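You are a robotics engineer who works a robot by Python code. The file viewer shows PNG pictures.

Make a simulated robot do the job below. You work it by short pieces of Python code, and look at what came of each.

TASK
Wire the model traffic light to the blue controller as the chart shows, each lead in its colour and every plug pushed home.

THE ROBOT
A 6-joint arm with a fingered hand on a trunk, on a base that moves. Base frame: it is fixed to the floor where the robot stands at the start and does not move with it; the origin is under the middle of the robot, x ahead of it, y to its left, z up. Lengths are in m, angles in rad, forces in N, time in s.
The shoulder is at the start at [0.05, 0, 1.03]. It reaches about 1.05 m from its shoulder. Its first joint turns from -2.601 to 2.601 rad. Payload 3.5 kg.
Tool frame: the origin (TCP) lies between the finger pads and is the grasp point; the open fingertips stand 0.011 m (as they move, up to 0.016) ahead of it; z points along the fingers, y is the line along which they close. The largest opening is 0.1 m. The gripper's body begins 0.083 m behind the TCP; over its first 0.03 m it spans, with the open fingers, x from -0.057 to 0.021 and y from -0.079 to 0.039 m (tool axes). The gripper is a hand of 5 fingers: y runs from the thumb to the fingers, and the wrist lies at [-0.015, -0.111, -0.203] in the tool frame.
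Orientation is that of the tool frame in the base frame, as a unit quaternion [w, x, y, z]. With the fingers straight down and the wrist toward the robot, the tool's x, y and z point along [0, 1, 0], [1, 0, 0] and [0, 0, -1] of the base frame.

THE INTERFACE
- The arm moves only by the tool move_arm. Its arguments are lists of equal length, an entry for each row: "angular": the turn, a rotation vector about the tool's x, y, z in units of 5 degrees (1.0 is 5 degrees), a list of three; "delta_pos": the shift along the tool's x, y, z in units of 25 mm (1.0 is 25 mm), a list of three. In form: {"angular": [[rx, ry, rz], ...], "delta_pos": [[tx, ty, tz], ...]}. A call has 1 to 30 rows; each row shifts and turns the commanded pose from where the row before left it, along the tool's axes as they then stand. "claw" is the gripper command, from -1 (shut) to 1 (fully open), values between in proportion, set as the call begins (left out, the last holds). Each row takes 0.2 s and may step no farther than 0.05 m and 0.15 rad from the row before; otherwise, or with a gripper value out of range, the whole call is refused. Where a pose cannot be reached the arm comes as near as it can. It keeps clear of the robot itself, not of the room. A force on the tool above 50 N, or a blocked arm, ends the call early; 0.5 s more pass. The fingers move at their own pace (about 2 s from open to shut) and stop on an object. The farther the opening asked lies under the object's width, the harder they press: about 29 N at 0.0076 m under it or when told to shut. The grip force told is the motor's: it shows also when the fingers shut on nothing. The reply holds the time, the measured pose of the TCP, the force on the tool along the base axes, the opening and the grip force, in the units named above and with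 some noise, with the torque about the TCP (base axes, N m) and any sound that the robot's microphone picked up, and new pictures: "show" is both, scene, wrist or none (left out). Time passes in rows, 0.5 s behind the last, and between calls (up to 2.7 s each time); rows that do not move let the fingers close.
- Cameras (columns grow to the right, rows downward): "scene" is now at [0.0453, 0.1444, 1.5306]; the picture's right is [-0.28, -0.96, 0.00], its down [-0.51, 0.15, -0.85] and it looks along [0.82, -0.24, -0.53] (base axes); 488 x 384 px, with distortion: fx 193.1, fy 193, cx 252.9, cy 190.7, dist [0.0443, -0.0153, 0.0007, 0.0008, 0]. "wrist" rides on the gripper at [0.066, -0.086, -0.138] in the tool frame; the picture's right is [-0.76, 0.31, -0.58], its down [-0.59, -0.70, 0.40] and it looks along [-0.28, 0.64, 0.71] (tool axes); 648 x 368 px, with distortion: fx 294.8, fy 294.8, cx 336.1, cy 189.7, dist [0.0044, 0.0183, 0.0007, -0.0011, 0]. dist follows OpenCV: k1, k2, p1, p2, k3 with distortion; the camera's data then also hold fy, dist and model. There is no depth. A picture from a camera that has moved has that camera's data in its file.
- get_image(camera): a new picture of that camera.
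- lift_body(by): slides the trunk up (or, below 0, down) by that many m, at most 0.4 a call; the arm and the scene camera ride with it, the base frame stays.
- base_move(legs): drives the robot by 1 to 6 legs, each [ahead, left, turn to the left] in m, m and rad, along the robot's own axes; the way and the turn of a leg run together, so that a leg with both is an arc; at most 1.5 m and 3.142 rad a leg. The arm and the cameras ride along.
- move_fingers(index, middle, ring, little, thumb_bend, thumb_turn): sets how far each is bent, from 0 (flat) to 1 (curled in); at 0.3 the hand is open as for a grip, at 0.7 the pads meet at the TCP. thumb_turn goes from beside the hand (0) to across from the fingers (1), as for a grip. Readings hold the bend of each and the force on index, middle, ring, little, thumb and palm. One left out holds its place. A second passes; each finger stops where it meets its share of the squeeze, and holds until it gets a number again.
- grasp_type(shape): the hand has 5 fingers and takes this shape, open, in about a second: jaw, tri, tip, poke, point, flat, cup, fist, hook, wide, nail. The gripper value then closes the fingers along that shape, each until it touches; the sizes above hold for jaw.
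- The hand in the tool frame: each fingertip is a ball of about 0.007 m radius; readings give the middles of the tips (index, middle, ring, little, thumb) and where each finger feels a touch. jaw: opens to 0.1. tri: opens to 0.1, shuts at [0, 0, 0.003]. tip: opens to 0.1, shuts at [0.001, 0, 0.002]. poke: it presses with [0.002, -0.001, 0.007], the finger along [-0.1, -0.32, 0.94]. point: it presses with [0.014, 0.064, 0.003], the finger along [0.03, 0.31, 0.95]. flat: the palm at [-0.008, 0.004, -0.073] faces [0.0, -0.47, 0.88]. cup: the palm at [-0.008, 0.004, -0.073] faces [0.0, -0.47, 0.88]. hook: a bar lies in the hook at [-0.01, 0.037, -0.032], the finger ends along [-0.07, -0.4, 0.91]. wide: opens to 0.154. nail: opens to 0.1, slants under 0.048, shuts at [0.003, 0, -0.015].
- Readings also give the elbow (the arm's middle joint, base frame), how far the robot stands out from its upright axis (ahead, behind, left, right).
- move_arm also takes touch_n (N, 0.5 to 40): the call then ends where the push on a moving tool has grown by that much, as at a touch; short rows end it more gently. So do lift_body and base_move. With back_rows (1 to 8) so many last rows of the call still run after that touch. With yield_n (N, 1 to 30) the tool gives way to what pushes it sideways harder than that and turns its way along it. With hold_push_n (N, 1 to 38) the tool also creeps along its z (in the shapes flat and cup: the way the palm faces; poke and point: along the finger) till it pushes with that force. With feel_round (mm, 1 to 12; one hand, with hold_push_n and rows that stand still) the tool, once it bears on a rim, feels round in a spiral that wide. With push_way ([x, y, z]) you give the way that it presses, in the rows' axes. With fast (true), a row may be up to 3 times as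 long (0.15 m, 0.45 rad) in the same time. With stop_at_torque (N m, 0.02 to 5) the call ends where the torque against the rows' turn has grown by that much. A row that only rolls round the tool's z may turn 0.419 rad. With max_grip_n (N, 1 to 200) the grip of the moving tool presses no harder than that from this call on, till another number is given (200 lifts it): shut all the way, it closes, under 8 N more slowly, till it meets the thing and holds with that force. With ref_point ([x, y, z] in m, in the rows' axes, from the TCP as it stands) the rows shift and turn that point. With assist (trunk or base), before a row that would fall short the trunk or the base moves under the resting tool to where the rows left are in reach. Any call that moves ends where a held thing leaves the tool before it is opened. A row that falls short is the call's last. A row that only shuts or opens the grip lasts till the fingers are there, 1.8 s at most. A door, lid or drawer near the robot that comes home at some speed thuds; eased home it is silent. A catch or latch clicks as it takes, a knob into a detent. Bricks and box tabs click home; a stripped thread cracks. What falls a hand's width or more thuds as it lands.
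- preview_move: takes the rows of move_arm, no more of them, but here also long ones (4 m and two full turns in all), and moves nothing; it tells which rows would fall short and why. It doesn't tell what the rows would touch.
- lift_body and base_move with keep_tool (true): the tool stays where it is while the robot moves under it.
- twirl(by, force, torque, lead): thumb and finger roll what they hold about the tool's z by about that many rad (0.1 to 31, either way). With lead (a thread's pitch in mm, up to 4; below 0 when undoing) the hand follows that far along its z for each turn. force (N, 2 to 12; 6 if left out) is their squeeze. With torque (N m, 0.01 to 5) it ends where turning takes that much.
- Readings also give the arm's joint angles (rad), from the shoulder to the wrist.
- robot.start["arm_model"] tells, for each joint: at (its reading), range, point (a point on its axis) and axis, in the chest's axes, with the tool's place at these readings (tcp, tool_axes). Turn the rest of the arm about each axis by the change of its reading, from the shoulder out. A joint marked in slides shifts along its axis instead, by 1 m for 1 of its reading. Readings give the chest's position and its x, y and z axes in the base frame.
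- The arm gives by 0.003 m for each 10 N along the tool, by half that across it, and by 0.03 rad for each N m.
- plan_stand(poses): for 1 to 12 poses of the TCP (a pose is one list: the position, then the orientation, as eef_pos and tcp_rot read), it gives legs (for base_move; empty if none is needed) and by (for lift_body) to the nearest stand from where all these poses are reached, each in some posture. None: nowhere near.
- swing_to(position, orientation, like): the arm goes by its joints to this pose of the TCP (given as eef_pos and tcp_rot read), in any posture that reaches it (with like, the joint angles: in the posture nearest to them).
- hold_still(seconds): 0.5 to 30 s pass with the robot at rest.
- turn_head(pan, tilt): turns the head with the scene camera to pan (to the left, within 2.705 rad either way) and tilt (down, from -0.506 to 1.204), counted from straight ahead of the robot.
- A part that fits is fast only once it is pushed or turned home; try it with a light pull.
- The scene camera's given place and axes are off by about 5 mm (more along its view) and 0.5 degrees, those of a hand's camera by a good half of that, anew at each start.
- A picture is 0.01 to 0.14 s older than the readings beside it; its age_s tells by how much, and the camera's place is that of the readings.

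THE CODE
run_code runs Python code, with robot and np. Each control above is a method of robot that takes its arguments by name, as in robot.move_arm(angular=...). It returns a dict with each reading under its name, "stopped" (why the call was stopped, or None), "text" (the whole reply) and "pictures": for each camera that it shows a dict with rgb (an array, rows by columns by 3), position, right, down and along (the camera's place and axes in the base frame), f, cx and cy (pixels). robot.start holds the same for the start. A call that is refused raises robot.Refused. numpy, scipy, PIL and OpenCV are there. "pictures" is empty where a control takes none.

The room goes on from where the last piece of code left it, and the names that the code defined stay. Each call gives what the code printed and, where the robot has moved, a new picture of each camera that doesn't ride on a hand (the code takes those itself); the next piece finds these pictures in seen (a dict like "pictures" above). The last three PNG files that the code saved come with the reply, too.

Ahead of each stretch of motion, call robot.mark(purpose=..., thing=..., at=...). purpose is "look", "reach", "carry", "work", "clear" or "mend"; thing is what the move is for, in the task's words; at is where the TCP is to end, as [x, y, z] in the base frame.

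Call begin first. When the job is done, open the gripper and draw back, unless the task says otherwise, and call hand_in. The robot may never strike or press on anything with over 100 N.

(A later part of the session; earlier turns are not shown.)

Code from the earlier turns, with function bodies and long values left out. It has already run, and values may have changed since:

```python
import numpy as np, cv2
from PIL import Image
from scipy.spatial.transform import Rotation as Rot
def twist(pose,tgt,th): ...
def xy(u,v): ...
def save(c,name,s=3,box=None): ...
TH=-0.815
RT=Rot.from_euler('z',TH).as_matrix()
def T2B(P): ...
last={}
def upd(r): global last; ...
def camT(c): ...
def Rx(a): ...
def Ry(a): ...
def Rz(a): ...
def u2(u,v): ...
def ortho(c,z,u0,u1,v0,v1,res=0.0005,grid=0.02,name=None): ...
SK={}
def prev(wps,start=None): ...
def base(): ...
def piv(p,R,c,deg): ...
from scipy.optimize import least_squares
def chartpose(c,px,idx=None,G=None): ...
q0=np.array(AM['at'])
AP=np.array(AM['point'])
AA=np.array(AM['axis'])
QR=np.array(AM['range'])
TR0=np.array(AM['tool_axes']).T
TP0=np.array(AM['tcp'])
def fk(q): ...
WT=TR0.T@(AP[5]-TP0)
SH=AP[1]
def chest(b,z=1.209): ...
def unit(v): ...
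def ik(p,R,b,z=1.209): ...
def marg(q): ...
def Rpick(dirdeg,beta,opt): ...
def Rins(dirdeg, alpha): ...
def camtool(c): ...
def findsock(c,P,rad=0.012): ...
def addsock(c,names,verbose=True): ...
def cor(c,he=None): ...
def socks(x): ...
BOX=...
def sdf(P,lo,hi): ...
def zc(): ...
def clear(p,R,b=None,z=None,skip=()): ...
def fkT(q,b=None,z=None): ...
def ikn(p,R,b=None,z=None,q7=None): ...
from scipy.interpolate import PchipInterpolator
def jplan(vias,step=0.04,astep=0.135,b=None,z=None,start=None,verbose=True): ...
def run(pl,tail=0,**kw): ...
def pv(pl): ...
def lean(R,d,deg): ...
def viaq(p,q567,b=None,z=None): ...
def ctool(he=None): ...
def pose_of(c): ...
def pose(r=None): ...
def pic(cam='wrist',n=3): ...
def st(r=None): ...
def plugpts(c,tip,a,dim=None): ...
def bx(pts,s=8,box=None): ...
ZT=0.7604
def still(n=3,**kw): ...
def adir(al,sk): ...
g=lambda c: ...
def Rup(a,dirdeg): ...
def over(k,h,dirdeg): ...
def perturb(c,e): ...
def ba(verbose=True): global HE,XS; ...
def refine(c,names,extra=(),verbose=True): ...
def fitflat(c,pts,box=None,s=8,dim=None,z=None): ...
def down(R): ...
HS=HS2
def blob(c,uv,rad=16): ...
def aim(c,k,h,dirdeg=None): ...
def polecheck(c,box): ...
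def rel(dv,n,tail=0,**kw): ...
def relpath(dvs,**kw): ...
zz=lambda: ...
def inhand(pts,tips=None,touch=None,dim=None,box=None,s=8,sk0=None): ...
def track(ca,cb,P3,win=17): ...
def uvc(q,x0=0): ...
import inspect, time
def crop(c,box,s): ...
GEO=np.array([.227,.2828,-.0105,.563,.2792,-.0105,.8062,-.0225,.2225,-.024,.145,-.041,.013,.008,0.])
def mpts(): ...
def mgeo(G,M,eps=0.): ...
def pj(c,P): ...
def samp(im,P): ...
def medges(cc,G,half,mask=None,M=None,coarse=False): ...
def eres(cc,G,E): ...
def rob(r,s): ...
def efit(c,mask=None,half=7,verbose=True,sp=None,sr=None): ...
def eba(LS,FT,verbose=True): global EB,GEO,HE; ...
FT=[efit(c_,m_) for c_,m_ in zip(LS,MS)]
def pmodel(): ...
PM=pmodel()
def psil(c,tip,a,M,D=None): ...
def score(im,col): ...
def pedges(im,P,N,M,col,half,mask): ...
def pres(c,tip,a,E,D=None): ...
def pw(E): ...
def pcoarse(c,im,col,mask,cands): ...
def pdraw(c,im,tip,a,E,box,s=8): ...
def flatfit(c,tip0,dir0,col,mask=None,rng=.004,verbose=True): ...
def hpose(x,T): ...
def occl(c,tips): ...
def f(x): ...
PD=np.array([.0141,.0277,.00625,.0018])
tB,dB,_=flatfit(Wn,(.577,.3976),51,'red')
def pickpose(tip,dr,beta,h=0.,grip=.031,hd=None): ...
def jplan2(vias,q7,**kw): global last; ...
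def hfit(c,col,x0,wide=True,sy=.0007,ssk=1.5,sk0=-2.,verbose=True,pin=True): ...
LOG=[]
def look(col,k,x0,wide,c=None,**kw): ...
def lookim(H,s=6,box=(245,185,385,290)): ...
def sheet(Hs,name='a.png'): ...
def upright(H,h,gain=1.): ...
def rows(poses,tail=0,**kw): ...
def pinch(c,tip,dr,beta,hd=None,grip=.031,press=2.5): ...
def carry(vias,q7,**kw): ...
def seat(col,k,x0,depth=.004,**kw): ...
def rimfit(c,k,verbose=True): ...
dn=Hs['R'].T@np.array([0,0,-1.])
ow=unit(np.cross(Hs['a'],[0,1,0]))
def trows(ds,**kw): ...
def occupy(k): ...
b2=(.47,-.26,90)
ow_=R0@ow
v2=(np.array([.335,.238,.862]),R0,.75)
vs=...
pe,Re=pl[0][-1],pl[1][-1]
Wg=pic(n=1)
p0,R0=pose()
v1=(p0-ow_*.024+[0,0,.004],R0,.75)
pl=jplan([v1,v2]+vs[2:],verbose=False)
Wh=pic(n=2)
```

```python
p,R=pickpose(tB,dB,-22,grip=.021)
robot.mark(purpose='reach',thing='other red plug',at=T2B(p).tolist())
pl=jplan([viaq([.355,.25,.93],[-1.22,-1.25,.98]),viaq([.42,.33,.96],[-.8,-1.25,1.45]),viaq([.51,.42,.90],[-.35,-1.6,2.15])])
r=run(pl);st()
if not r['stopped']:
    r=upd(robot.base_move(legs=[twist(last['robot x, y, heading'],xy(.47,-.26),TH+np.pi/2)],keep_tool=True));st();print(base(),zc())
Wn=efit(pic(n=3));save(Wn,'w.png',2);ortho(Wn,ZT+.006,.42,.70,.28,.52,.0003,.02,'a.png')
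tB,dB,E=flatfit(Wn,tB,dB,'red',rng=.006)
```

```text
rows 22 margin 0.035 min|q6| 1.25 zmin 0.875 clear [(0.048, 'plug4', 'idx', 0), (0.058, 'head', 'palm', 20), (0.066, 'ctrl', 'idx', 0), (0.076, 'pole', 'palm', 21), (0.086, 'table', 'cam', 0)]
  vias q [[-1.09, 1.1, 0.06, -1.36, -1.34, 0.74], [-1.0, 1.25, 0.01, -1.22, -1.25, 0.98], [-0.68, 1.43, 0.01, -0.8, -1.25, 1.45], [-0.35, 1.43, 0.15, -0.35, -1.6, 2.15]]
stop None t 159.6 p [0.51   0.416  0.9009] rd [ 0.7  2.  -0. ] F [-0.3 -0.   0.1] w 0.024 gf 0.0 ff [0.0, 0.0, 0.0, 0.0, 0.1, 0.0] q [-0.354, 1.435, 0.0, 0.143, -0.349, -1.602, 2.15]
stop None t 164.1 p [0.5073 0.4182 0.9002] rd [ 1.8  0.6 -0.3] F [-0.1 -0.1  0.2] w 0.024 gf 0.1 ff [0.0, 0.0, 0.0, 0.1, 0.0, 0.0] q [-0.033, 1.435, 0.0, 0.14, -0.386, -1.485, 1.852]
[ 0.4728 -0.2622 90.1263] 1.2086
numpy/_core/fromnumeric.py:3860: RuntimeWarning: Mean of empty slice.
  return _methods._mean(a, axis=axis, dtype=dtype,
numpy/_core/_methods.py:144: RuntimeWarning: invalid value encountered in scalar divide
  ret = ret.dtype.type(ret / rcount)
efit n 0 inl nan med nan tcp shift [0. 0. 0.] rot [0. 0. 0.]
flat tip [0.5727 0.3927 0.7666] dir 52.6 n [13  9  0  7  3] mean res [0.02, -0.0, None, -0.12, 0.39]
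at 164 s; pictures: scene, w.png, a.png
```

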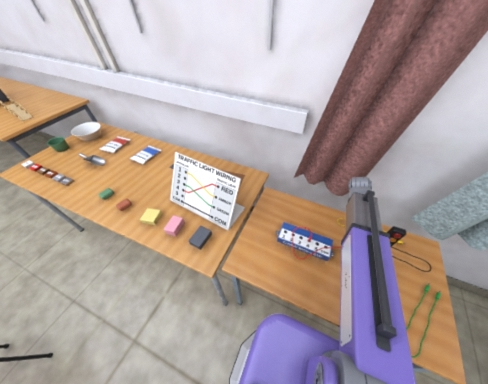

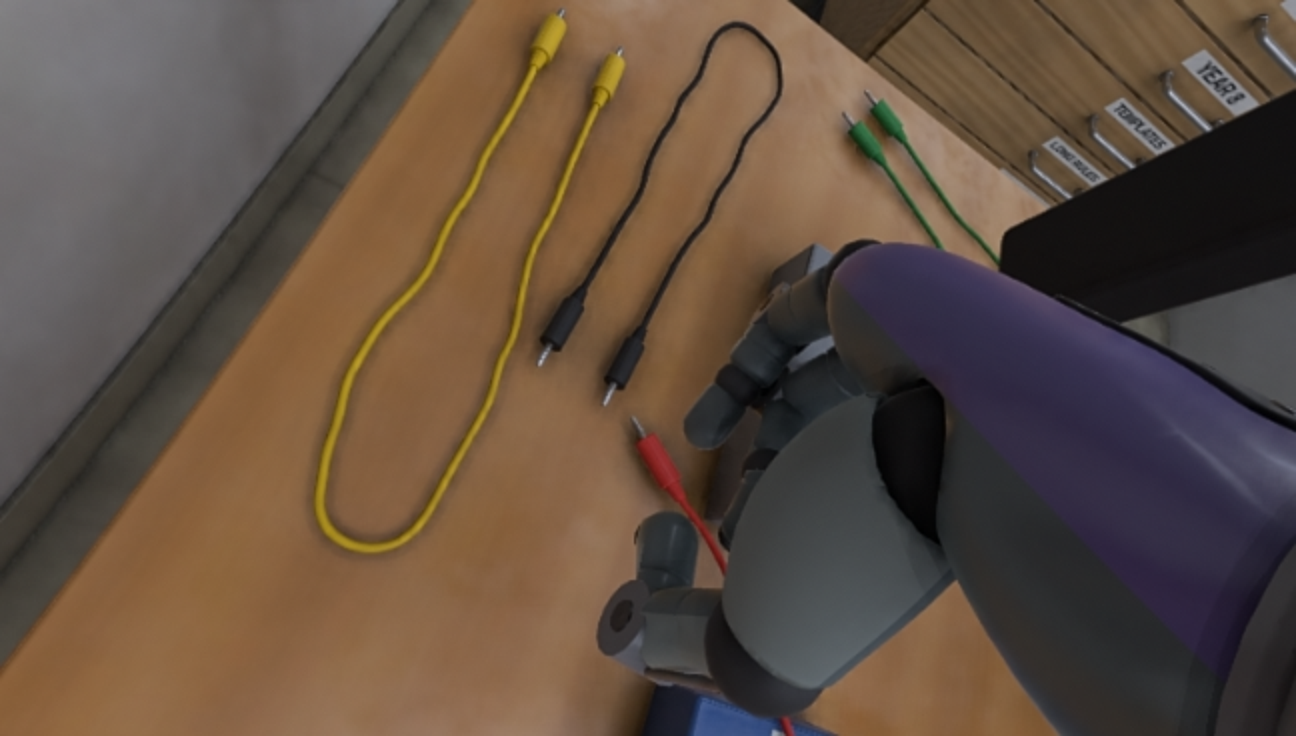

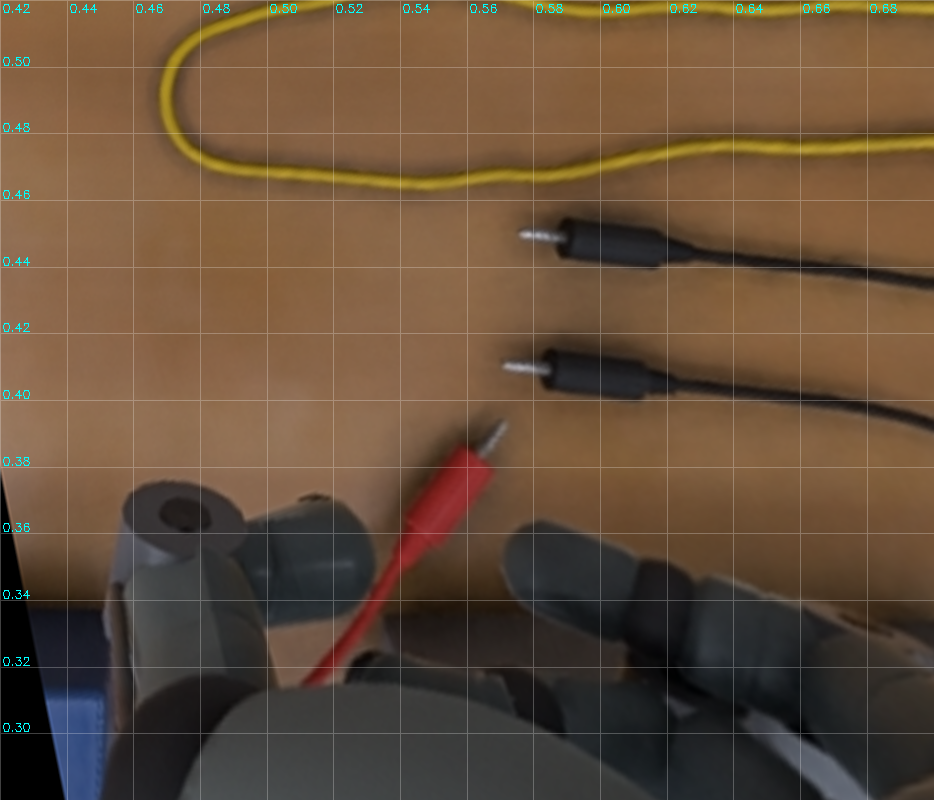

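```python
BOX['tlb']=([.5365,.232,.7],[.71,.3335,.8055])
for be,gp,dh in((-22,.019,0),(-26,.019,0),(-30,.019,0),(-30,.021,0),(-26,.019,-6),(-30,.019,6),(-33,.019,6)):
    p,R=pickpose(tB,dB,be,grip=gp,hd=dB+dh);print(be,gp,dh,ikn(p,R,q7=2.5).round(2),clear(p,R)[:5])
ortho(FT[13],GEO[6]-.001,.51,.60,.30,.35,.0001,.005,'a.png');
```

```text
-22 0.019 0 [ 0.05  1.22  0.    0.27 -0.35 -1.87  2.06] [(0.0, 'table', 'thumb'), (0.002, 'tlb', 'lit'), (0.032, 'pole', 'idx'), (0.054, 'head', 'link'), (0.085, 'ctrl', 'lit')]
-26 0.019 0 [ 0.06  1.22  0.    0.28 -0.33 -1.92  2.01] [(0.0, 'table', 'thumb'), (0.005, 'tlb', 'ring'), (0.033, 'pole', 'idx'), (0.048, 'head', 'link'), (0.087, 'ctrl', 'lit')]
-30 0.019 0 [ 0.07  1.21  0.    0.29 -0.31 -1.96  1.97] [(0.0, 'table', 'thumb'), (0.007, 'tlb', 'ring'), (0.034, 'pole', 'idx'), (0.043, 'head', 'link'), (0.089, 'ctrl', 'lit')]
-30 0.021 0 [ 0.07  1.21  0.    0.29 -0.31 -1.96  1.97] [(0.0, 'table', 'thumb'), (0.006, 'tlb', 'ring'), (0.033, 'pole', 'idx'), (0.044, 'head', 'link'), (0.088, 'ctrl', 'lit')]
-26 0.019 -6 [ 0.08  1.22  0.    0.28 -0.27 -1.94  2.1 ] [(0.0, 'table', 'thumb'), (0.005, 'tlb', 'ring'), (0.03, 'pole', 'idx'), (0.039, 'head', 'link'), (0.085, 'ctrl', 'lit')]
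-30 0.019 6 [ 0.05  1.21  0.    0.29 -0.37 -1.93  1.89] [(0.0, 'table', 'thumb'), (0.008, 'tlb', 'ring'), (0.038, 'pole', 'idx'), (0.053, 'head', 'link'), (0.09, 'ctrl', 'thumb')]
-33 0.019 6 [ 0.06  1.21  0.    0.29 -0.36 -1.97  1.86] [(0.0, 'table', 'thumb'), (0.01, 'tlb', 'ring'), (0.039, 'pole', 'idx'), (0.049, 'head', 'link'), (0.09, 'ctrl', 'thumb')]
at 164 s; pictures: a.png
```

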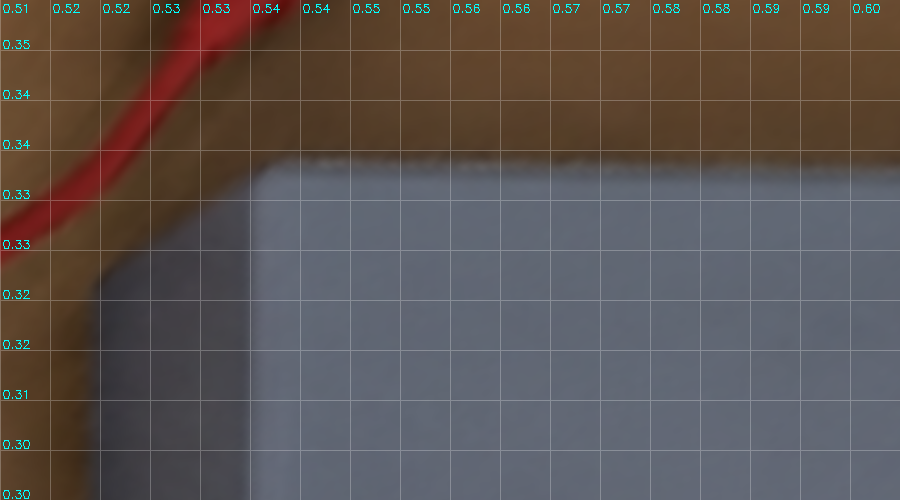

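```python
p,R=pickpose(tB,dB,-27,.014,grip=.020,hd=dB+1)
pl=jplan([(p+[-.012,.012,.04],R,2),(p,R,2)],step=.035);pv(pl)
run(pl,claw=-.56,touch_n=None) if False else run(pl,claw=-.56);st()
Wa=efit(pic(n=3)) if False else cor(pic(n=3))
save(Wa,'w.png',2);t_,d_,E=flatfit(Wa,tB,dB,'red',occl(Wa,Wa['tips']))
Image.fromarray(pdraw(Wa,Wa['rgb'],t_,Rz(d_)@[1.,0,0],E,(250,170,400,300),6)).save('a.png')
print('pose',Wa['pose'][0],'want',pickpose(t_,d_,-27,0,.020,d_+1)[0])
```

```text
rows 8 margin 0.011 min|q6| 1.49 zmin 0.771 clear [(0.008, 'tlb', 'ring', 8), (0.014, 'table', 'thumb', 8), (0.032, 'pole', 'idx', 8), (0.049, 'head', 'link', 8), (0.085, 'curt', 'wrist', 6)]
  vias q [[-0.04, 1.43, 0.14, -0.39, -1.49, 1.86], [0.04, 1.29, 0.27, -0.33, -2.0, 1.98], [0.06, 1.23, 0.28, -0.33, -1.94, 1.98]]
every row is in reach

stop None t 166.7 p [0.5551 0.3692 0.7711] rd [ 1.7  0.6 -1.3] F [ 0.9 -0.1 -1.1] w 0.0232 gf 0.0 ff [0.0, 0.1, 0.0, 0.0, 0.0, 0.0] q [0.061, 1.23, 0.0, 0.274, -0.335, -1.941, 1.979]
flat tip [0.5698 0.3922 0.7666] dir 57.4 n [32 10  0 14  0] mean res [-0.08, -0.03, None, 0.44, None]
pose [0.5551 0.3692 0.7711] want [0.5548 0.3675 0.7567]
at 167 s; pictures: scene, w.png, a.png
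```

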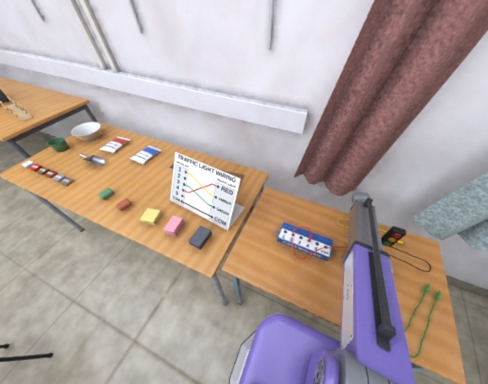

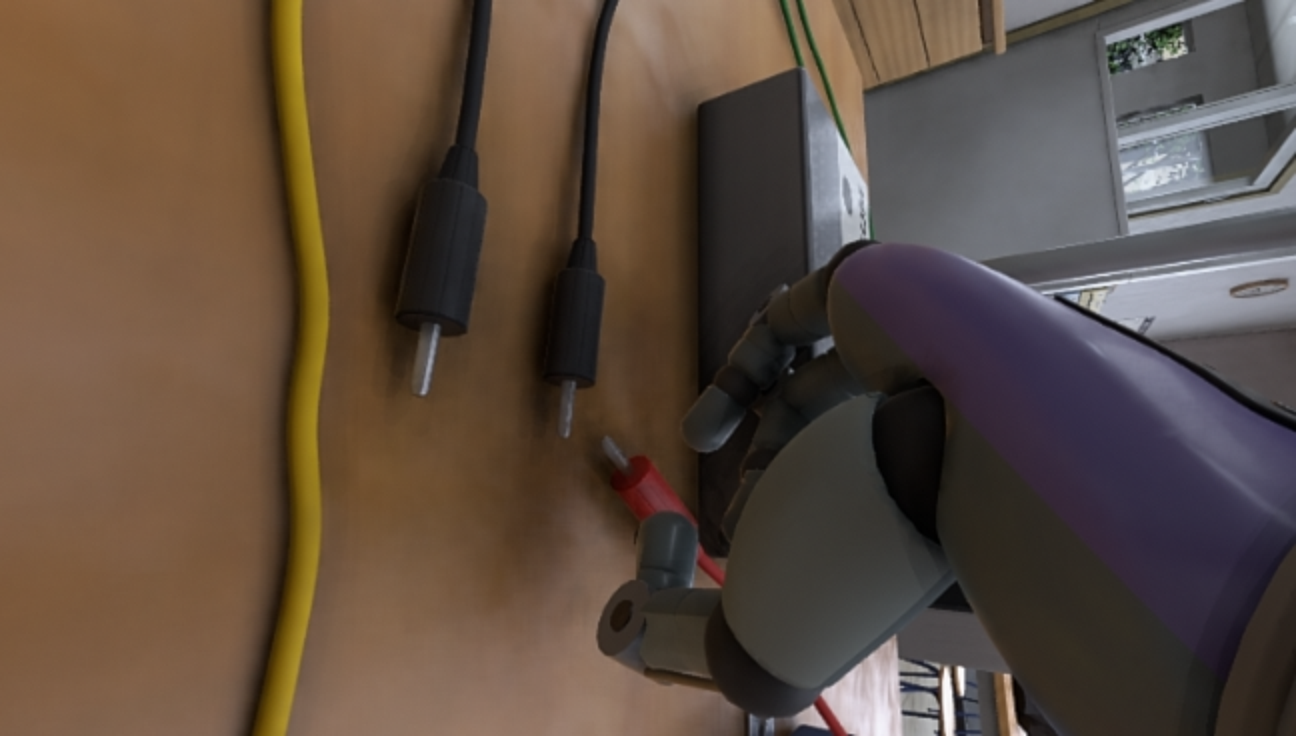

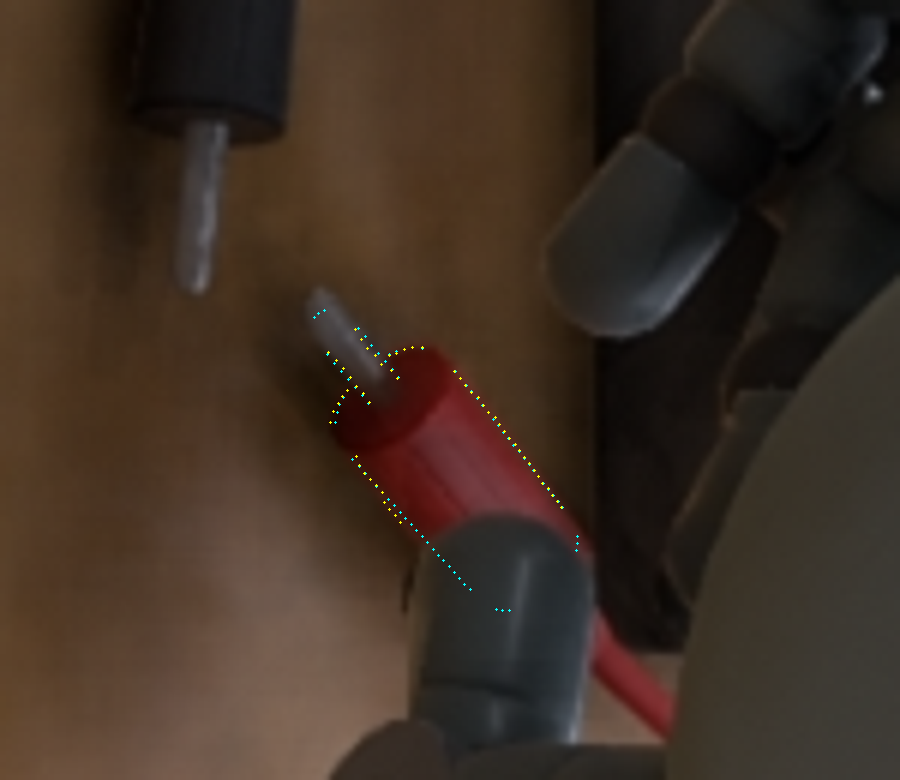

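```python
p0,R0=Wa['pose'];pt=np.array([.5552,.3685,.7578])
r=rows([(p0,R0)]+[(p0+(pt-p0)*s_,R0) for s_ in(.35,.65,.87,1)],touch_n=3);st()
if not r['stopped']:
    r=still(1,claw=-1,max_grip_n=5);st()
    d_=np.array([-.034,.046,0])
    robot.mark(purpose='carry',thing='red plug, clear of the light base',at=T2B(pt+d_).tolist())
    r=rows([(pt,R0),(pt+[-.004,.003,.002],R0),(pt+[-.016,.013,.003],R0),(pt+[-.027,.028,.003],R0),(pt+[-.0325,.041,.002],R0),(pt+d_,R0)]);st()
    Wb=cor(pic(n=1));tB=np.array([.571-.034,.3925+.046,ZT+.0063]);dB=54
    p,R=pickpose(tB,dB,24,.013)
    robot.mark(purpose='reach',thing='other red plug',at=T2B(p).tolist())
    p0,R0=pose();pl=jplan([(p0+[0,0,.008],R0,2),(*pickpose(tB,dB,0,.016,.026),2.3),(p,R,2.7)])
    run((np.vstack([p0,pl[0]]),np.concatenate([[R0],pl[1]])),claw=-.53);st()
    Wa=efit(pic(n=3));save(Wa,'w.png',2);t_,d_,E=flatfit(Wa,tB,dB,'red',occl(Wa,Wa['tips']),rng=.007)
    Image.fromarray(np.hstack([pdraw(Wa,Wa['rgb'],t_,Rz(d_)@[1.,0,0],E,(250,170,400,300),5),crop(Wb,(250,170,400,300),5)])).save('a.png')
    print('pose',Wa['pose'][0],'want',pickpose(t_,d_,24,0)[0])
```

```text
stop None t 167.9 p [0.5546 0.3684 0.758 ] rd [ 2.1  1.6 -0.2] F [0.8 0.7 1.1] w 0.0232 gf 0.0 ff [1.1, 0.0, 0.0, 0.1, 0.1, 0.0] q [0.061, 1.215, 0.0, 0.278, -0.333, -1.927, 1.986]
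stop None t 169.5 p [0.5545 0.3685 0.7577] rd [ 2.   1.5 -0.2] F [-0.1 -0.1  0.6] w 0.0076 gf 3.0 ff [3.3, 0.1, 0.1, 0.1, 3.4, 0.0] q [0.061, 1.215, 0.0, 0.278, -0.333, -1.927, 1.986]
stop None t 170.9 p [0.5193 0.4153 0.7589] rd [ 2.6  0.4 -1.6] F [-0.2  0.1 -0.7] w 0.0074 gf 3.2 ff [3.3, 0.0, 0.1, 0.0, 3.2, 0.1] q [0.012, 1.236, 0.0, 0.319, -0.302, -1.957, 2.026]
rows 8 margin 0.047 min|q6| 1.47 zmin 0.759 clear [(0.003, 'table', 'thumb', 0), (0.027, 'ctrl', 'palm', 8), (0.032, 'tlb', 'ring', 7), (0.051, 'curt', 'wrist', 0), (0.076, 'head', 'link', 0)]
  vias q [[0.01, 1.24, 0.32, -0.3, -1.96, 2.03], [0.01, 1.25, 0.32, -0.3, -1.97, 2.03], [-0.07, 1.24, 0.24, -0.48, -1.68, 2.33], [-0.16, 1.17, 0.2, -0.72, -1.47, 2.69]]
stop None t 174.7 p [0.5214 0.4164 0.7651] rd [ 2.9 -0.5  1.2] F [-0.2  0.7  0.5] w 0.0239 gf 0.1 ff [0.0, 0.0, 0.0, 0.0, 0.0, 0.0] q [-0.15, 1.169, 0.0, 0.194, -0.721, -1.461, 2.679]
efit n 111 inl 1.0 med 0.07 tcp shift [ 1.3 -0.2  0.3] rot [-2.  -1.3  0.1]
flat tip [0.5341 0.4388 0.7666] dir 63.7 n [26 10  5  5  0] mean res [-0.19, -0.0, 0.83, -0.78, None]
pose [0.5227 0.4161 0.7653] want [0.5224 0.4137 0.754 ]
at 175 s; pictures: scene, w.png, a.png
```

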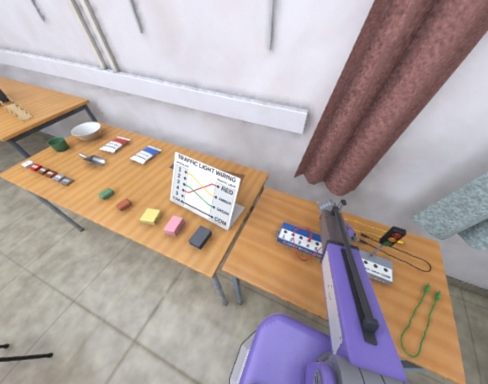

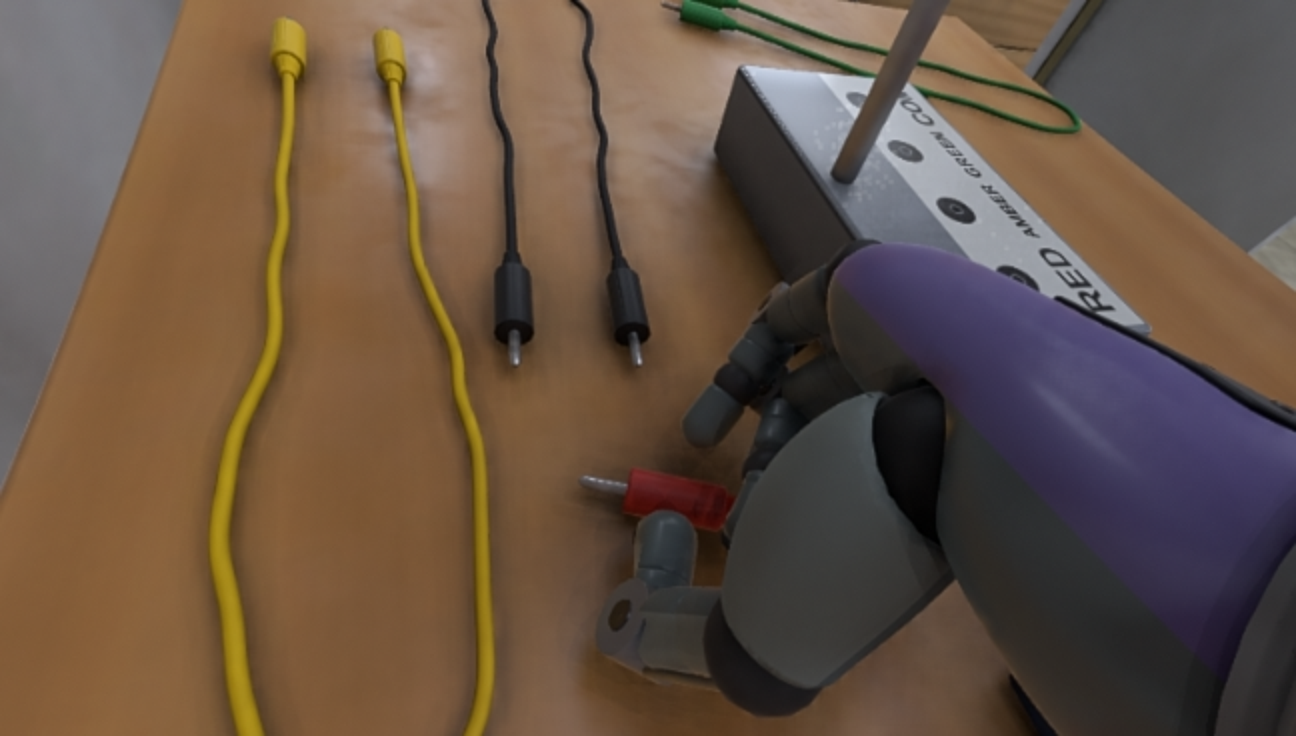

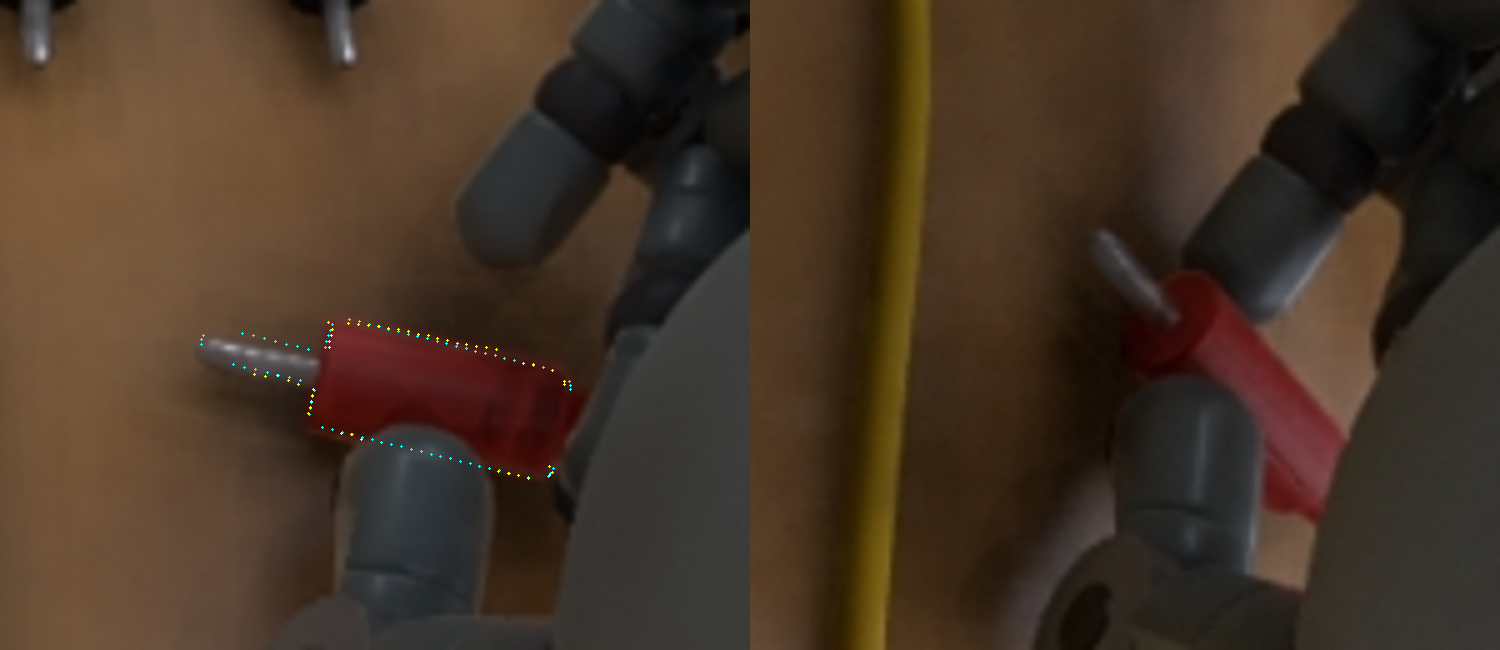

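```python
def freefit(c,tip,dr,col,mask=None,verbose=True):
    mask=occl(c,c['tips']) if mask is None else mask;im=c['rgb'];C=np.array(tip)-.028*(Rz(dr)@[1.,0,0])
    def mk(x): a=Rz(x[3])@Ry(-x[4])@np.array([1.,0,0]);return x[:3]+.028*a,a
    x=np.r_[C,dr,0]
    for hf,s_ in((2.5,.9),(1.75,.5),(1.25,.3)):
        E=pedges(im,*psil(c,*mk(x),PM),PM,col,hf,mask)
        x=least_squares(lambda x:np.r_[rob(pres(c,*mk(x),E),s_)/pw(E),(x[2]-ZT-PD[2]-.014*abs(np.radians(x[4])))/.0015,x[4]/8],x,x_scale=[.001,.001,.001,1,1],max_nfev=20).x
    r_=pres(c,*mk(x),E)
    if verbose: print('free tip',mk(x)[0].round(4),'centre h',round((x[2]-ZT)*1000,1),'dir',x[3].round(1),'pitch',x[4].round(1),'n',np.bincount(E[0][:,0].astype(int),minlength=5),'inl',np.mean(abs(r_)<.5).round(2))
    return mk(x)[0],x[3],x[4],E,mk(x)[1]
tB,dB,pit,E,a_=freefit(Wa,t_,d_+1.5,'red');Image.fromarray(pdraw(Wa,Wa['rgb'],tB,a_,E,(270,200,390,290),8)).save('a.png')
p,R=pickpose(tB,dB,24);print(ikn(p,R,q7=2.7).round(2),clear(p,R)[:4])
TIP=np.array([.0324,-.0011,-.0004]);AX=adir(68,-2)
tg=over('RED',.017,108)
vsB=[(p+[0,0,.035],R,2.6),viaq([.515,.375,.845],[-.45,-1.3,2.55]),viaq([.515,.32,.868],[.2,-1.12,2.55]),viaq([.535,.29,.868],[.85,-1.22,2.7]),(*tg,2.8)]
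pl=jplan2(vsB,2.6,start=(p+[0,0,.013],R),astep=.142)
for p_,R_ in zip(*pl): print((p_+R_@TIP).round(3),(R_@AX).round(2),(p_+R_@WT).round(2),ikn(p_,R_,q7=2.6).round(2)[3:],clear(p_,R_)[:2])
```

```text
free tip [0.5351 0.4379 0.7624] centre h 6.2 dir 62.1 pitch -8.6 n [21  9  6 13  3] inl 0.77
[-0.15  1.14  0.    0.18 -0.76 -1.36  2.61] [(0.001, 'table', 'thumb'), (0.017, 'tlb', 'palm'), (0.019, 'ctrl', 'palm'), (0.077, 'plug4', 'link')]
rows 22 margin -0.083 min|q6| 1.12 zmin 0.767 clear [(-0.014, 'head', 'cam', 9), (0.014, 'table', 'thumb', 0), (0.022, 'pole', 'thumb', 22), (0.023, 'tlb', 'lit', 0), (0.03, 'ctrl', 'palm', 0)]
  vias q [[-0.15, 1.16, 0.18, -0.76, -1.37, 2.6], [-0.15, 1.19, 0.17, -0.76, -1.39, 2.58], [-0.07, 1.3, 0.08, -0.45, -1.3, 2.55], [0.16, 1.3, -0.01, 0.2, -1.12, 2.55], [0.43, 1.18, -0.02, 0.85, -1.22, 2.7], [0.6, 1.02, 0.04, 1.32, -1.44, 2.87]]
[0.535 0.44  0.781] [0.44 0.9  0.04] [0.38 0.38 0.95] [ 0.18 -0.76 -1.37  2.6 ] [(0.014, 'table', 'thumb'), (0.023, 'tlb', 'lit')]
[0.536 0.44  0.8  ] [0.44 0.9  0.03] [0.38 0.38 0.97] [ 0.17 -0.76 -1.39  2.58] [(0.023, 'tlb', 'lit'), (0.033, 'table', 'thumb')]
[0.535 0.431 0.834] [0.46 0.89 0.04] [0.39 0.37 1.01] [ 0.14 -0.68 -1.37  2.56] [(0.035, 'tlb', 'ring'), (0.053, 'ctrl', 'lit')]
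[0.535 0.416 0.851] [0.49 0.87 0.02] [0.41 0.35 1.04] [ 0.11 -0.57 -1.33  2.55] [(0.043, 'tlb', 'ring'), (0.061, 'ctrl', 'lit')]
[0.535 0.398 0.857] [ 0.54  0.84 -0.01] [0.43 0.33 1.06] [ 0.08 -0.45 -1.3   2.55] [(0.047, 'tlb', 'mid'), (0.055, 'head', 'palm')]
[0.535 0.378 0.854] [ 0.58  0.81 -0.05] [0.45 0.31 1.06] [ 0.06 -0.33 -1.26  2.55] [(0.041, 'tlb', 'idx'), (0.053, 'head', 'palm')]
[0.536 0.362 0.854] [ 0.62  0.78 -0.09] [0.47 0.29 1.07] [ 0.04 -0.21 -1.22  2.55] [(0.04, 'tlb', 'idx'), (0.051, 'head', 'cam')]
[0.538 0.35  0.857] [ 0.66  0.74 -0.13] [0.49 0.27 1.07] [ 0.02 -0.1  -1.18  2.55] [(0.025, 'head', 'cam'), (0.041, 'tlb', 'idx')]
[0.54  0.34  0.861] [ 0.69  0.7  -0.17] [0.51 0.25 1.08] [ 0.01  0.02 -1.15  2.55] [(0.005, 'head', 'cam'), (0.042, 'tlb', 'idx')]
[0.543 0.334 0.865] [ 0.72  0.65 -0.23] [0.53 0.24 1.08] [-0.    0.13 -1.12  2.55] [(-0.014, 'head', 'cam'), (0.043, 'tlb', 'idx')]
[0.546 0.331 0.868] [ 0.74  0.6  -0.29] [0.55 0.23 1.08] [-0.01  0.25 -1.12  2.55] [(-0.014, 'head', 'cam'), (0.045, 'tlb', 'idx')]
[0.55  0.326 0.867] [ 0.76  0.54 -0.37] [0.57 0.23 1.08] [-0.01  0.36 -1.13  2.56] [(-0.002, 'head', 'cam'), (0.045, 'pole', 'cam')]
[0.554 0.318 0.863] [ 0.75  0.47 -0.46] [0.59 0.22 1.07] [-0.01  0.46 -1.14  2.58] [(0.012, 'head', 'cam'), (0.043, 'tlb', 'idx')]
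[0.556 0.31  0.858] [ 0.74  0.4  -0.54] [0.61 0.21 1.06] [-0.01  0.55 -1.15  2.61] [(0.028, 'head', 'cam'), (0.042, 'tlb', 'idx')]
[0.558 0.301 0.853] [ 0.71  0.33 -0.63] [0.62 0.2  1.06] [-0.02  0.65 -1.17  2.64] [(0.031, 'head', 'thumb'), (0.041, 'tlb', 'idx')]
[0.559 0.293 0.849] [ 0.66  0.26 -0.71] [0.64 0.19 1.05] [-0.02  0.74 -1.19  2.66] [(0.033, 'head', 'thumb'), (0.042, 'tlb', 'idx')]
[0.559 0.286 0.847] [ 0.59  0.2  -0.78] [0.65 0.18 1.04] [-0.02  0.83 -1.21  2.69] [(0.035, 'head', 'thumb'), (0.043, 'pole', 'thumb')]
[0.558 0.282 0.845] [ 0.51  0.15 -0.84] [0.66 0.17 1.02] [-0.02  0.92 -1.24  2.72] [(0.037, 'head', 'thumb'), (0.039, 'pole', 'thumb')]
[0.558 0.279 0.841] [ 0.42  0.1  -0.9 ] [0.67 0.16 1.01] [-0.01  1.02 -1.28  2.75] [(0.035, 'pole', 'thumb'), (0.042, 'head', 'thumb')]
[0.559 0.279 0.836] [ 0.31  0.06 -0.95] [0.69 0.16 0.99] [ 0.    1.1  -1.32  2.78] [(0.031, 'pole', 'thumb'), (0.049, 'head', 'thumb')]
[0.56  0.279 0.831] [ 0.19  0.03 -0.98] [0.7  0.16 0.97] [ 0.01  1.19 -1.36  2.82] [(0.027, 'pole', 'thumb'), (0.048, 'tlb', 'idx')]
[0.561 0.279 0.825] [ 0.06  0.01 -1.  ] [0.72 0.15 0.95] [ 0.03  1.28 -1.41  2.85] [(0.023, 'pole', 'thumb'), (0.044, 'tlb', 'idx')]
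[0.562 0.279 0.822] [-0.  0. -1.] [0.72 0.15 0.94] [ 0.04  1.32 -1.44  2.87] [(0.022, 'pole', 'thumb'), (0.04, 'tlb', 'thumb')]
at 175 s; pictures: a.png
```

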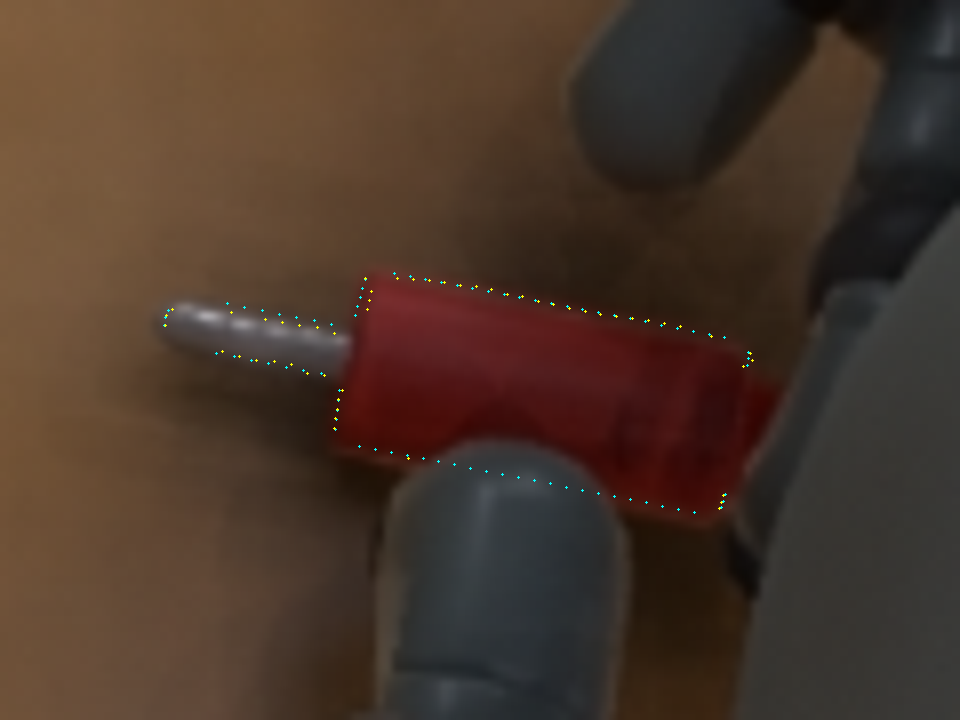

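```python
Wa=efit(pic(n=4))
t1,d1,E1=flatfit(Wa,(.5341,.4388),65,'red',occl(Wa,Wa['tips']),rng=.003)
t2,d2,pit,E,a_=freefit(Wa,t1,d1,'red')
Image.fromarray(np.vstack([pdraw(Wa,Wa['rgb'],t1,Rz(d1)@[1.,0,0],E1,(280,220,380,275),10),pdraw(Wa,Wa['rgb'],t2,a_,E,(280,220,380,275),10)])).save('a.png')
print(Wa['rgb'][229:263,318].tolist())
```

```text
efit n 111 inl 1.0 med 0.07 tcp shift [ 1.3 -0.2  0.3] rot [-2.  -1.3  0.1]
flat tip [0.5329 0.4394 0.7666] dir 67.1 n [24  7  6 13  3] mean res [-0.06, 0.0, 0.3, 0.72, 0.76]
free tip [0.5336 0.4395 0.7658] centre h 7.3 dir 64.8 pitch -3.8 n [23  6  6 13  2] inl 0.7
[[88, 64, 44], [88, 64, 45], [85, 62, 44], [88, 62, 45], [96, 60, 46], [110, 55, 47], [112, 42, 38], [121, 43, 43], [124, 46, 46], [122, 44, 45], [115, 38, 39], [114, 40, 40], [109, 38, 39], [106, 38, 39], [100, 35, 36], [94, 31, 31], [88, 26, 26], [87, 24, 23], [85, 21, 20], [82, 18, 16], [80, 17, 14], [78, 15, 12], [76, 13, 9], [75, 13, 9], [73, 13, 8], [71, 13, 8], [66, 12, 6], [65, 18, 10], [74, 35, 26], [50, 23, 12], [37, 19, 8], [35, 21, 8], [38, 26, 13], [46, 34, 22]]
at 175 s; pictures: a.png
```

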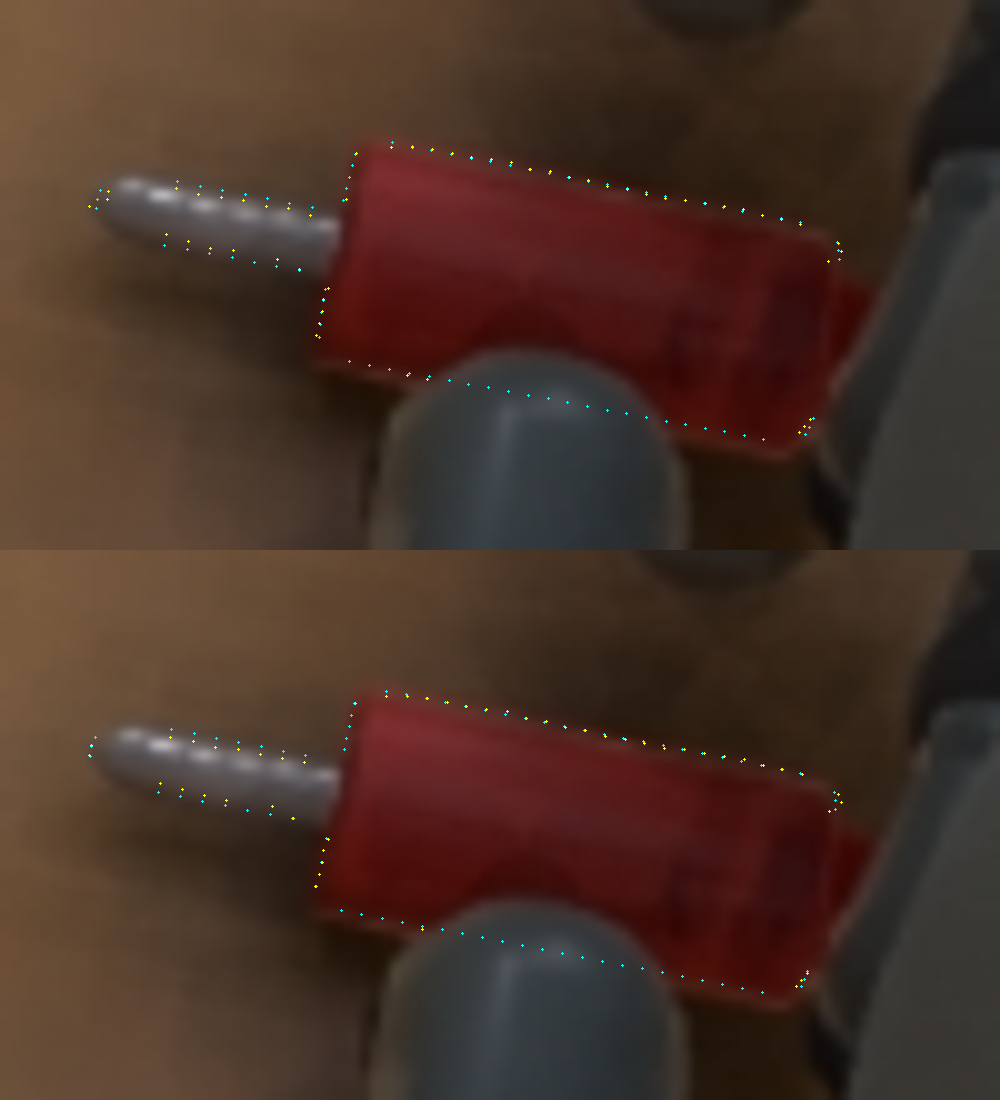

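```python
JI=[0,1,3,4,5,6]
def fkv(Q,b,z):
    n=len(Q);R=np.tile(np.eye(3),(n,1,1));t=np.zeros((n,3))
    for j,i in enumerate(JI):
        d=Q[:,j]-q0[i]
        if i==3: t=t+(R@AA[i])*d[:,None];continue
        M=Rot.from_rotvec(np.outer(d,AA[i]/np.linalg.norm(AA[i]))).as_matrix()
        t=t+np.einsum('nij,nj->ni',R,AP[i]-M@AP[i]);R=R@M
    c,C=chest(b,z);return c+(R@TP0+t)@C.T,C@R@TR0
def balls(P,R,b,z,held):
    c,C=chest(b,z);sh=c+C@SH;S=HS if not held else np.vstack([HS,[[*TIP,.002],[*(TIP-.02*AX),.007]]])
    X=P[:,None]+np.einsum('nij,kj->nki',R,S[:,:3]);w=P+R@WT;ts=np.linspace(.06,.6,8)
    return np.concatenate([X,w[:,None]+(sh-w)[:,None]*ts[None,:,None]],1),np.r_[S[:,3],np.full(8,.05)]
def optpath(start,goal,qs7,qg7,vias=(),b=None,z=None,held=True,cl=.028,N=14,extra=None,verbose=True,step=.04,astep=.14):
    b=base() if b is None else b;z=z or zc()
    qk=np.array([ikn(*start,b,z,qs7)]+[ikn(v[0],v[1],b,z,v[2]) for v in vias]+[ikn(*goal,b,z,qg7)])[:,JI]
    Q0=np.array([np.interp(np.linspace(0,1,N+2),np.linspace(0,1,len(qk)),qk[:,j]) for j in range(6)]).T
    bx_=dict(BOX);bx_.update(extra or {});lo=np.array([v[0] for v in bx_.values()]);hi=np.array([v[1] for v in bx_.values()])
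    def dist(Q):
        P,R=fkv(Q,b,z);X,rr=balls(P,R,b,z,held);d=np.maximum(lo[None,None]-X[:,:,None],X[:,:,None]-hi[None,None])
        return P,R,(np.linalg.norm(np.maximum(d,0),axis=-1)+np.minimum(d.max(-1),0)-rr[None,:,None])
    De=dist(qk[[0,-1]])[2];k=np.arange(2*N+3)/2;need=np.minimum(cl,np.minimum(De[0][None]+.011*k[:,None,None],De[1][None]+.011*k[::-1,None,None]))
    QL=QR[JI];mg=np.array([.1,.05,.012,.1,.04,.04]);wq=np.array([1,1,5,1,1,1.])
    lo_q=np.minimum(QL[:,0]+mg,qk[[0,-1]].min(0));hi_q=np.maximum(QL[:,1]-mg,qk[[0,-1]].max(0))
    def f(x):
        Q=np.vstack([qk[0],x.reshape(N,6),qk[-1]]);Qm=np.empty((2*N+3,6));Qm[::2]=Q;Qm[1::2]=(Q[1:]+Q[:-1])/2
        P,R,D=dist(Qm);dp=np.diff(P[::2],axis=0)/step;dr=Rot.from_matrix(R[2::2]@R[:-2:2].transpose(0,2,1)).as_rotvec()/astep
        cam=np.maximum(0,-Qm[:,4]-1.22)*np.clip(1.6-abs(Qm[:,5]+1.5)/.62,0,1)
        return np.r_[dp.ravel()*.8,dr.ravel(),(np.diff(Q,axis=0)*wq/.45).ravel(),np.diff(dp,axis=0).ravel()*1.5,np.diff(dr,axis=0).ravel()*1.2,(np.maximum(need-D,0).max(1)*900).ravel(),((np.maximum(lo_q-Qm,0)+np.maximum(Qm-hi_q,0))*wq*150).ravel(),np.maximum(0,Qm[:,4]+.5)*30,cam*60]
    s=least_squares(f,Q0[1:-1].ravel(),x_scale=np.tile(1/wq,N),max_nfev=45);Q=np.vstack([qk[0],s.x.reshape(N,6),qk[-1]])
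    fi=PchipInterpolator(np.arange(N+2),Q);ss=np.linspace(0,N+1,200);Qd=fi(ss);P,R=fkv(Qd,b,z)
    dl=np.max([np.linalg.norm(np.diff(P,axis=0),axis=1)/step,Rot.from_matrix(R[1:]@R[:-1].transpose(0,2,1)).magnitude()/astep,abs(np.diff(Qd[:,3:],axis=0)).max(1)/.2],0)
    C=np.r_[0,np.cumsum(dl)];n=int(np.ceil(C[-1]))+1;wg=np.ones(n);wg[0]=wg[-1]=.5;Qf=fi(np.interp(np.r_[0,np.cumsum(wg)]/wg.sum()*C[-1],C,ss));P,R,D=dist(Qf)
    if verbose:
        print('opt rows',n,'margin',round(float((np.minimum(Qf-QL[:,0],QL[:,1]-Qf)*wq).min()),3),'clear',[(k_,round(float(D[:,:,i].min()),3),int(D[:,:,i].min(1).argmin())) for i,k_ in enumerate(bx_) if D[:,:,i].min()<.06])
        if verbose>1:
            for p_,R_,q_ in list(zip(P,R,Qf))[::2]: print('  ',(p_+R_@TIP if held else p_).round(3),(R_@AX).round(2),(p_+R_@WT).round(2),q_.round(2))
    return P,R
tB,dB=np.array([.5335,.4395,ZT+.0063]),65.
p,R=pickpose(tB,dB,23);t0=time.time()
plB=optpath((p+[0,0,.018],R),tg,2.6,2.8,vias=[viaq([.49,.37,.87],[0,-1.,2.55])],verbose=2);print(time.time()-t0)
```

```text
opt rows 25 margin 0.034 clear [('table', 0.017, 0), ('ctrl', 0.025, 14), ('tlb', 0.015, 25), ('pole', 0.022, 25), ('head', 0.023, 14)]
   [0.534 0.441 0.785] [0.39 0.92 0.02] [0.38 0.38 0.95] [-0.15  1.16  0.17 -0.76 -1.35  2.54]
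   [0.527 0.438 0.803] [0.51 0.86 0.07] [0.39 0.37 0.98] [-0.15  1.2   0.15 -0.66 -1.33  2.67]
   [0.531 0.428 0.825] [0.63 0.77 0.11] [0.41 0.35 1.01] [-0.1   1.23  0.12 -0.52 -1.21  2.79]
   [0.529 0.414 0.848] [0.74 0.66 0.1 ] [0.43 0.32 1.04] [-0.07  1.26  0.08 -0.37 -1.09  2.89]
   [0.515 0.412 0.867] [0.81 0.58 0.05] [0.45 0.29 1.06] [-0.05  1.27  0.04 -0.21 -0.93  2.96]
   [0.506 0.411 0.873] [ 0.86  0.51 -0.03] [0.47 0.26 1.05] [-0.01  1.24  0.02 -0.   -0.72  2.96]
   [0.507 0.41  0.854] [ 0.9   0.41 -0.11] [0.48 0.24 1.01] [ 0.01  1.15  0.01  0.2  -0.46  2.96]
   [0.522 0.398 0.834] [ 0.92  0.27 -0.29] [0.5  0.22 0.99] [ 0.05  1.1   0.01  0.44 -0.38  2.97]
   [0.539 0.382 0.814] [ 0.85  0.13 -0.51] [0.53 0.22 0.99] [ 0.13  1.1   0.01  0.68 -0.49  2.94]
   [0.537 0.365 0.814] [ 0.71  0.19 -0.68] [0.58 0.21 0.99] [ 0.25  1.1   0.01  0.95 -0.75  2.71]
   [0.514 0.344 0.83 ] [ 0.51  0.25 -0.83] [0.61 0.2  0.99] [ 0.33  1.11  0.01  1.11 -1.04  2.63]
   [0.515 0.319 0.837] [ 0.29  0.16 -0.94] [0.65 0.18 0.98] [ 0.42  1.08  0.01  1.24 -1.21  2.71]
   [0.549 0.287 0.828] [ 0.06  0.03 -1.  ] [0.7  0.16 0.95] [ 0.56  1.03  0.03  1.31 -1.39  2.83]
9.490413904190063
at 175 s; pictures: none, as the robot has not moved
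```

```python
def heard(): return [l for l in last['text'].split('\n') if l.startswith('heard')]
def Fz(): return (np.array(last.get('mean force',last['wrist_force']))@RT)[2]
def follow(pl,lift=True,**kw):
    """run a planned path from the present pose; the small start offset fades out"""
    p,R=pose();P,Rs=pl;n=len(P);w=np.clip(1-np.arange(n)/6,0,1)
    dp=p+([0,0,P[0][2]-p[2]] if lift else 0)-P[0];dr=Rot.from_matrix(R@Rs[0].T).as_rotvec()
    P=P+w[:,None]*dp;Rs=Rot.from_rotvec(w[:,None]*dr).as_matrix()@Rs
    if lift: P=np.vstack([p,p+(P[0]-p)*.33,P]);Rs=np.concatenate([[R,R],Rs])
    return run((P,Rs),**kw)
def partway(col,H,more=.008):
    dn=H['R'].T@np.array([0,0,-1.]);ow=unit(np.cross(H['a'],[0,1,0]))
    robot.mark(purpose='work',thing='push %s plug home in socket %s'%(col,H['k']),at=T2B(H['p']+[0,0,-.011]).tolist())
    trows([dn*more/4]*4,touch_n=9,max_grip_n=7);st()
    rise=.0275-(H['x'][0]+H['off'][2]-more);sh=ow*(H['x'][1]-.0002)
    trows([-dn*.0012,-dn*.0003,-dn*(rise-.0015)*.55+sh*.55,-dn*(rise-.0015)*.45+sh*.45],claw=-.58)
    c=pic(n=2);G=hfit(c,col,[.0365,0,0,H['x'][3],H['x'][4]],True,pin=False,ssk=3,sy=.002);cc=cor(c);p,R=cc['pose'];dz=rimfit(c,H['k'],False);T=p+R@G['tip']
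    G.update(c=cc,k=H['k'],dn=dn,ow=ow,gap=T[2]-dz-GEO[6]+PD[0],p=p,R=R);LOG.append(G)
    print('  gap',round(G['gap']*1000,1),'dz',round(dz*1000,1),'xy',((T-SK[H['k']])[:2]*1000).round(1),'axis',(R@G['a']).round(3));return G
def press(G):
    dn=G['dn'];still(1,claw=-1,max_grip_n=18);st();L=G['gap']+.0052;n=int(np.ceil(L/.0015))
    trows([dn*L/n]*n,touch_n=15);st();snap=bool(heard());G['c1']=pic(n=1)
    if snap:
        L=(Fz()+2.6)/1.9/1000;trows([-dn*L/3]*3+[0*dn]*2);st();G['c2']=pic(n=1)
    return snap
n0=len(LOG);G=None
if pinch(Wa,tB,dB,23):
    Wb=pic(n=1);H0=hfit(Wb,'red',[.031,.002,0,65,0],sk0=0,ssk=4)
    x0=np.array([H0['x'][0],.003,.0005,66,-1.5])
    robot.mark(purpose='carry',thing='red lead plug to traffic light socket RED',at=T2B(over('RED',-.014,108)[0]).tolist())
    r=follow(plB)
    if r['stopped']: st()
    else:
        H,done=seat('red','RED',x0,sk0=-1.5)
        if done and H['ok'] and H['off'][2]<-.0015 and H['tilt']<5: G=partway('red',H)
    if len(LOG)>n0: sheet(LOG[n0:]);save(LOG[-1]['c'],'w.png',2)
```

```text
Traceback (most recent call last):
  File "code111", line 26, in <module>
    if pinch(Wa,tB,dB,23):
       ~~~~~^^^^^^^^^^^^^
  File "code92", line 33, in pinch
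    r=rows([(p0,R0),(p+[0,0,h*.62],R),(p+[0,0,h*.33],R),(p+[0,0,h*.13],R),(p+[0,0,.0002],R)],touch_n=4);st()
  File "code92", line 30, in rows
    def rows(poses,tail=0,**kw): return run((np.array([q[0] for q in poses]),np.array([q[1] for q in poses])),tail,**kw)
                                        ~~~^^^^^^^^^^^^^^^^^^^^^^^^^^^^^^^^^^^^^^^^^^^^^^^^^^^^^^^^^^^^^^^^^^^^^^^^^^^^^
  File "code32", line 56, in run
    return upd(robot.move_arm(angular=ang,delta_pos=dp,**kw))
               ~~~~~~~~~~~~~~^^^^^^^^^^^^^^^^^^^^^^^^^^^^^^^
Refused: row 1 steps farther than a row can; nothing moved
at 175 s; pictures: scene
```

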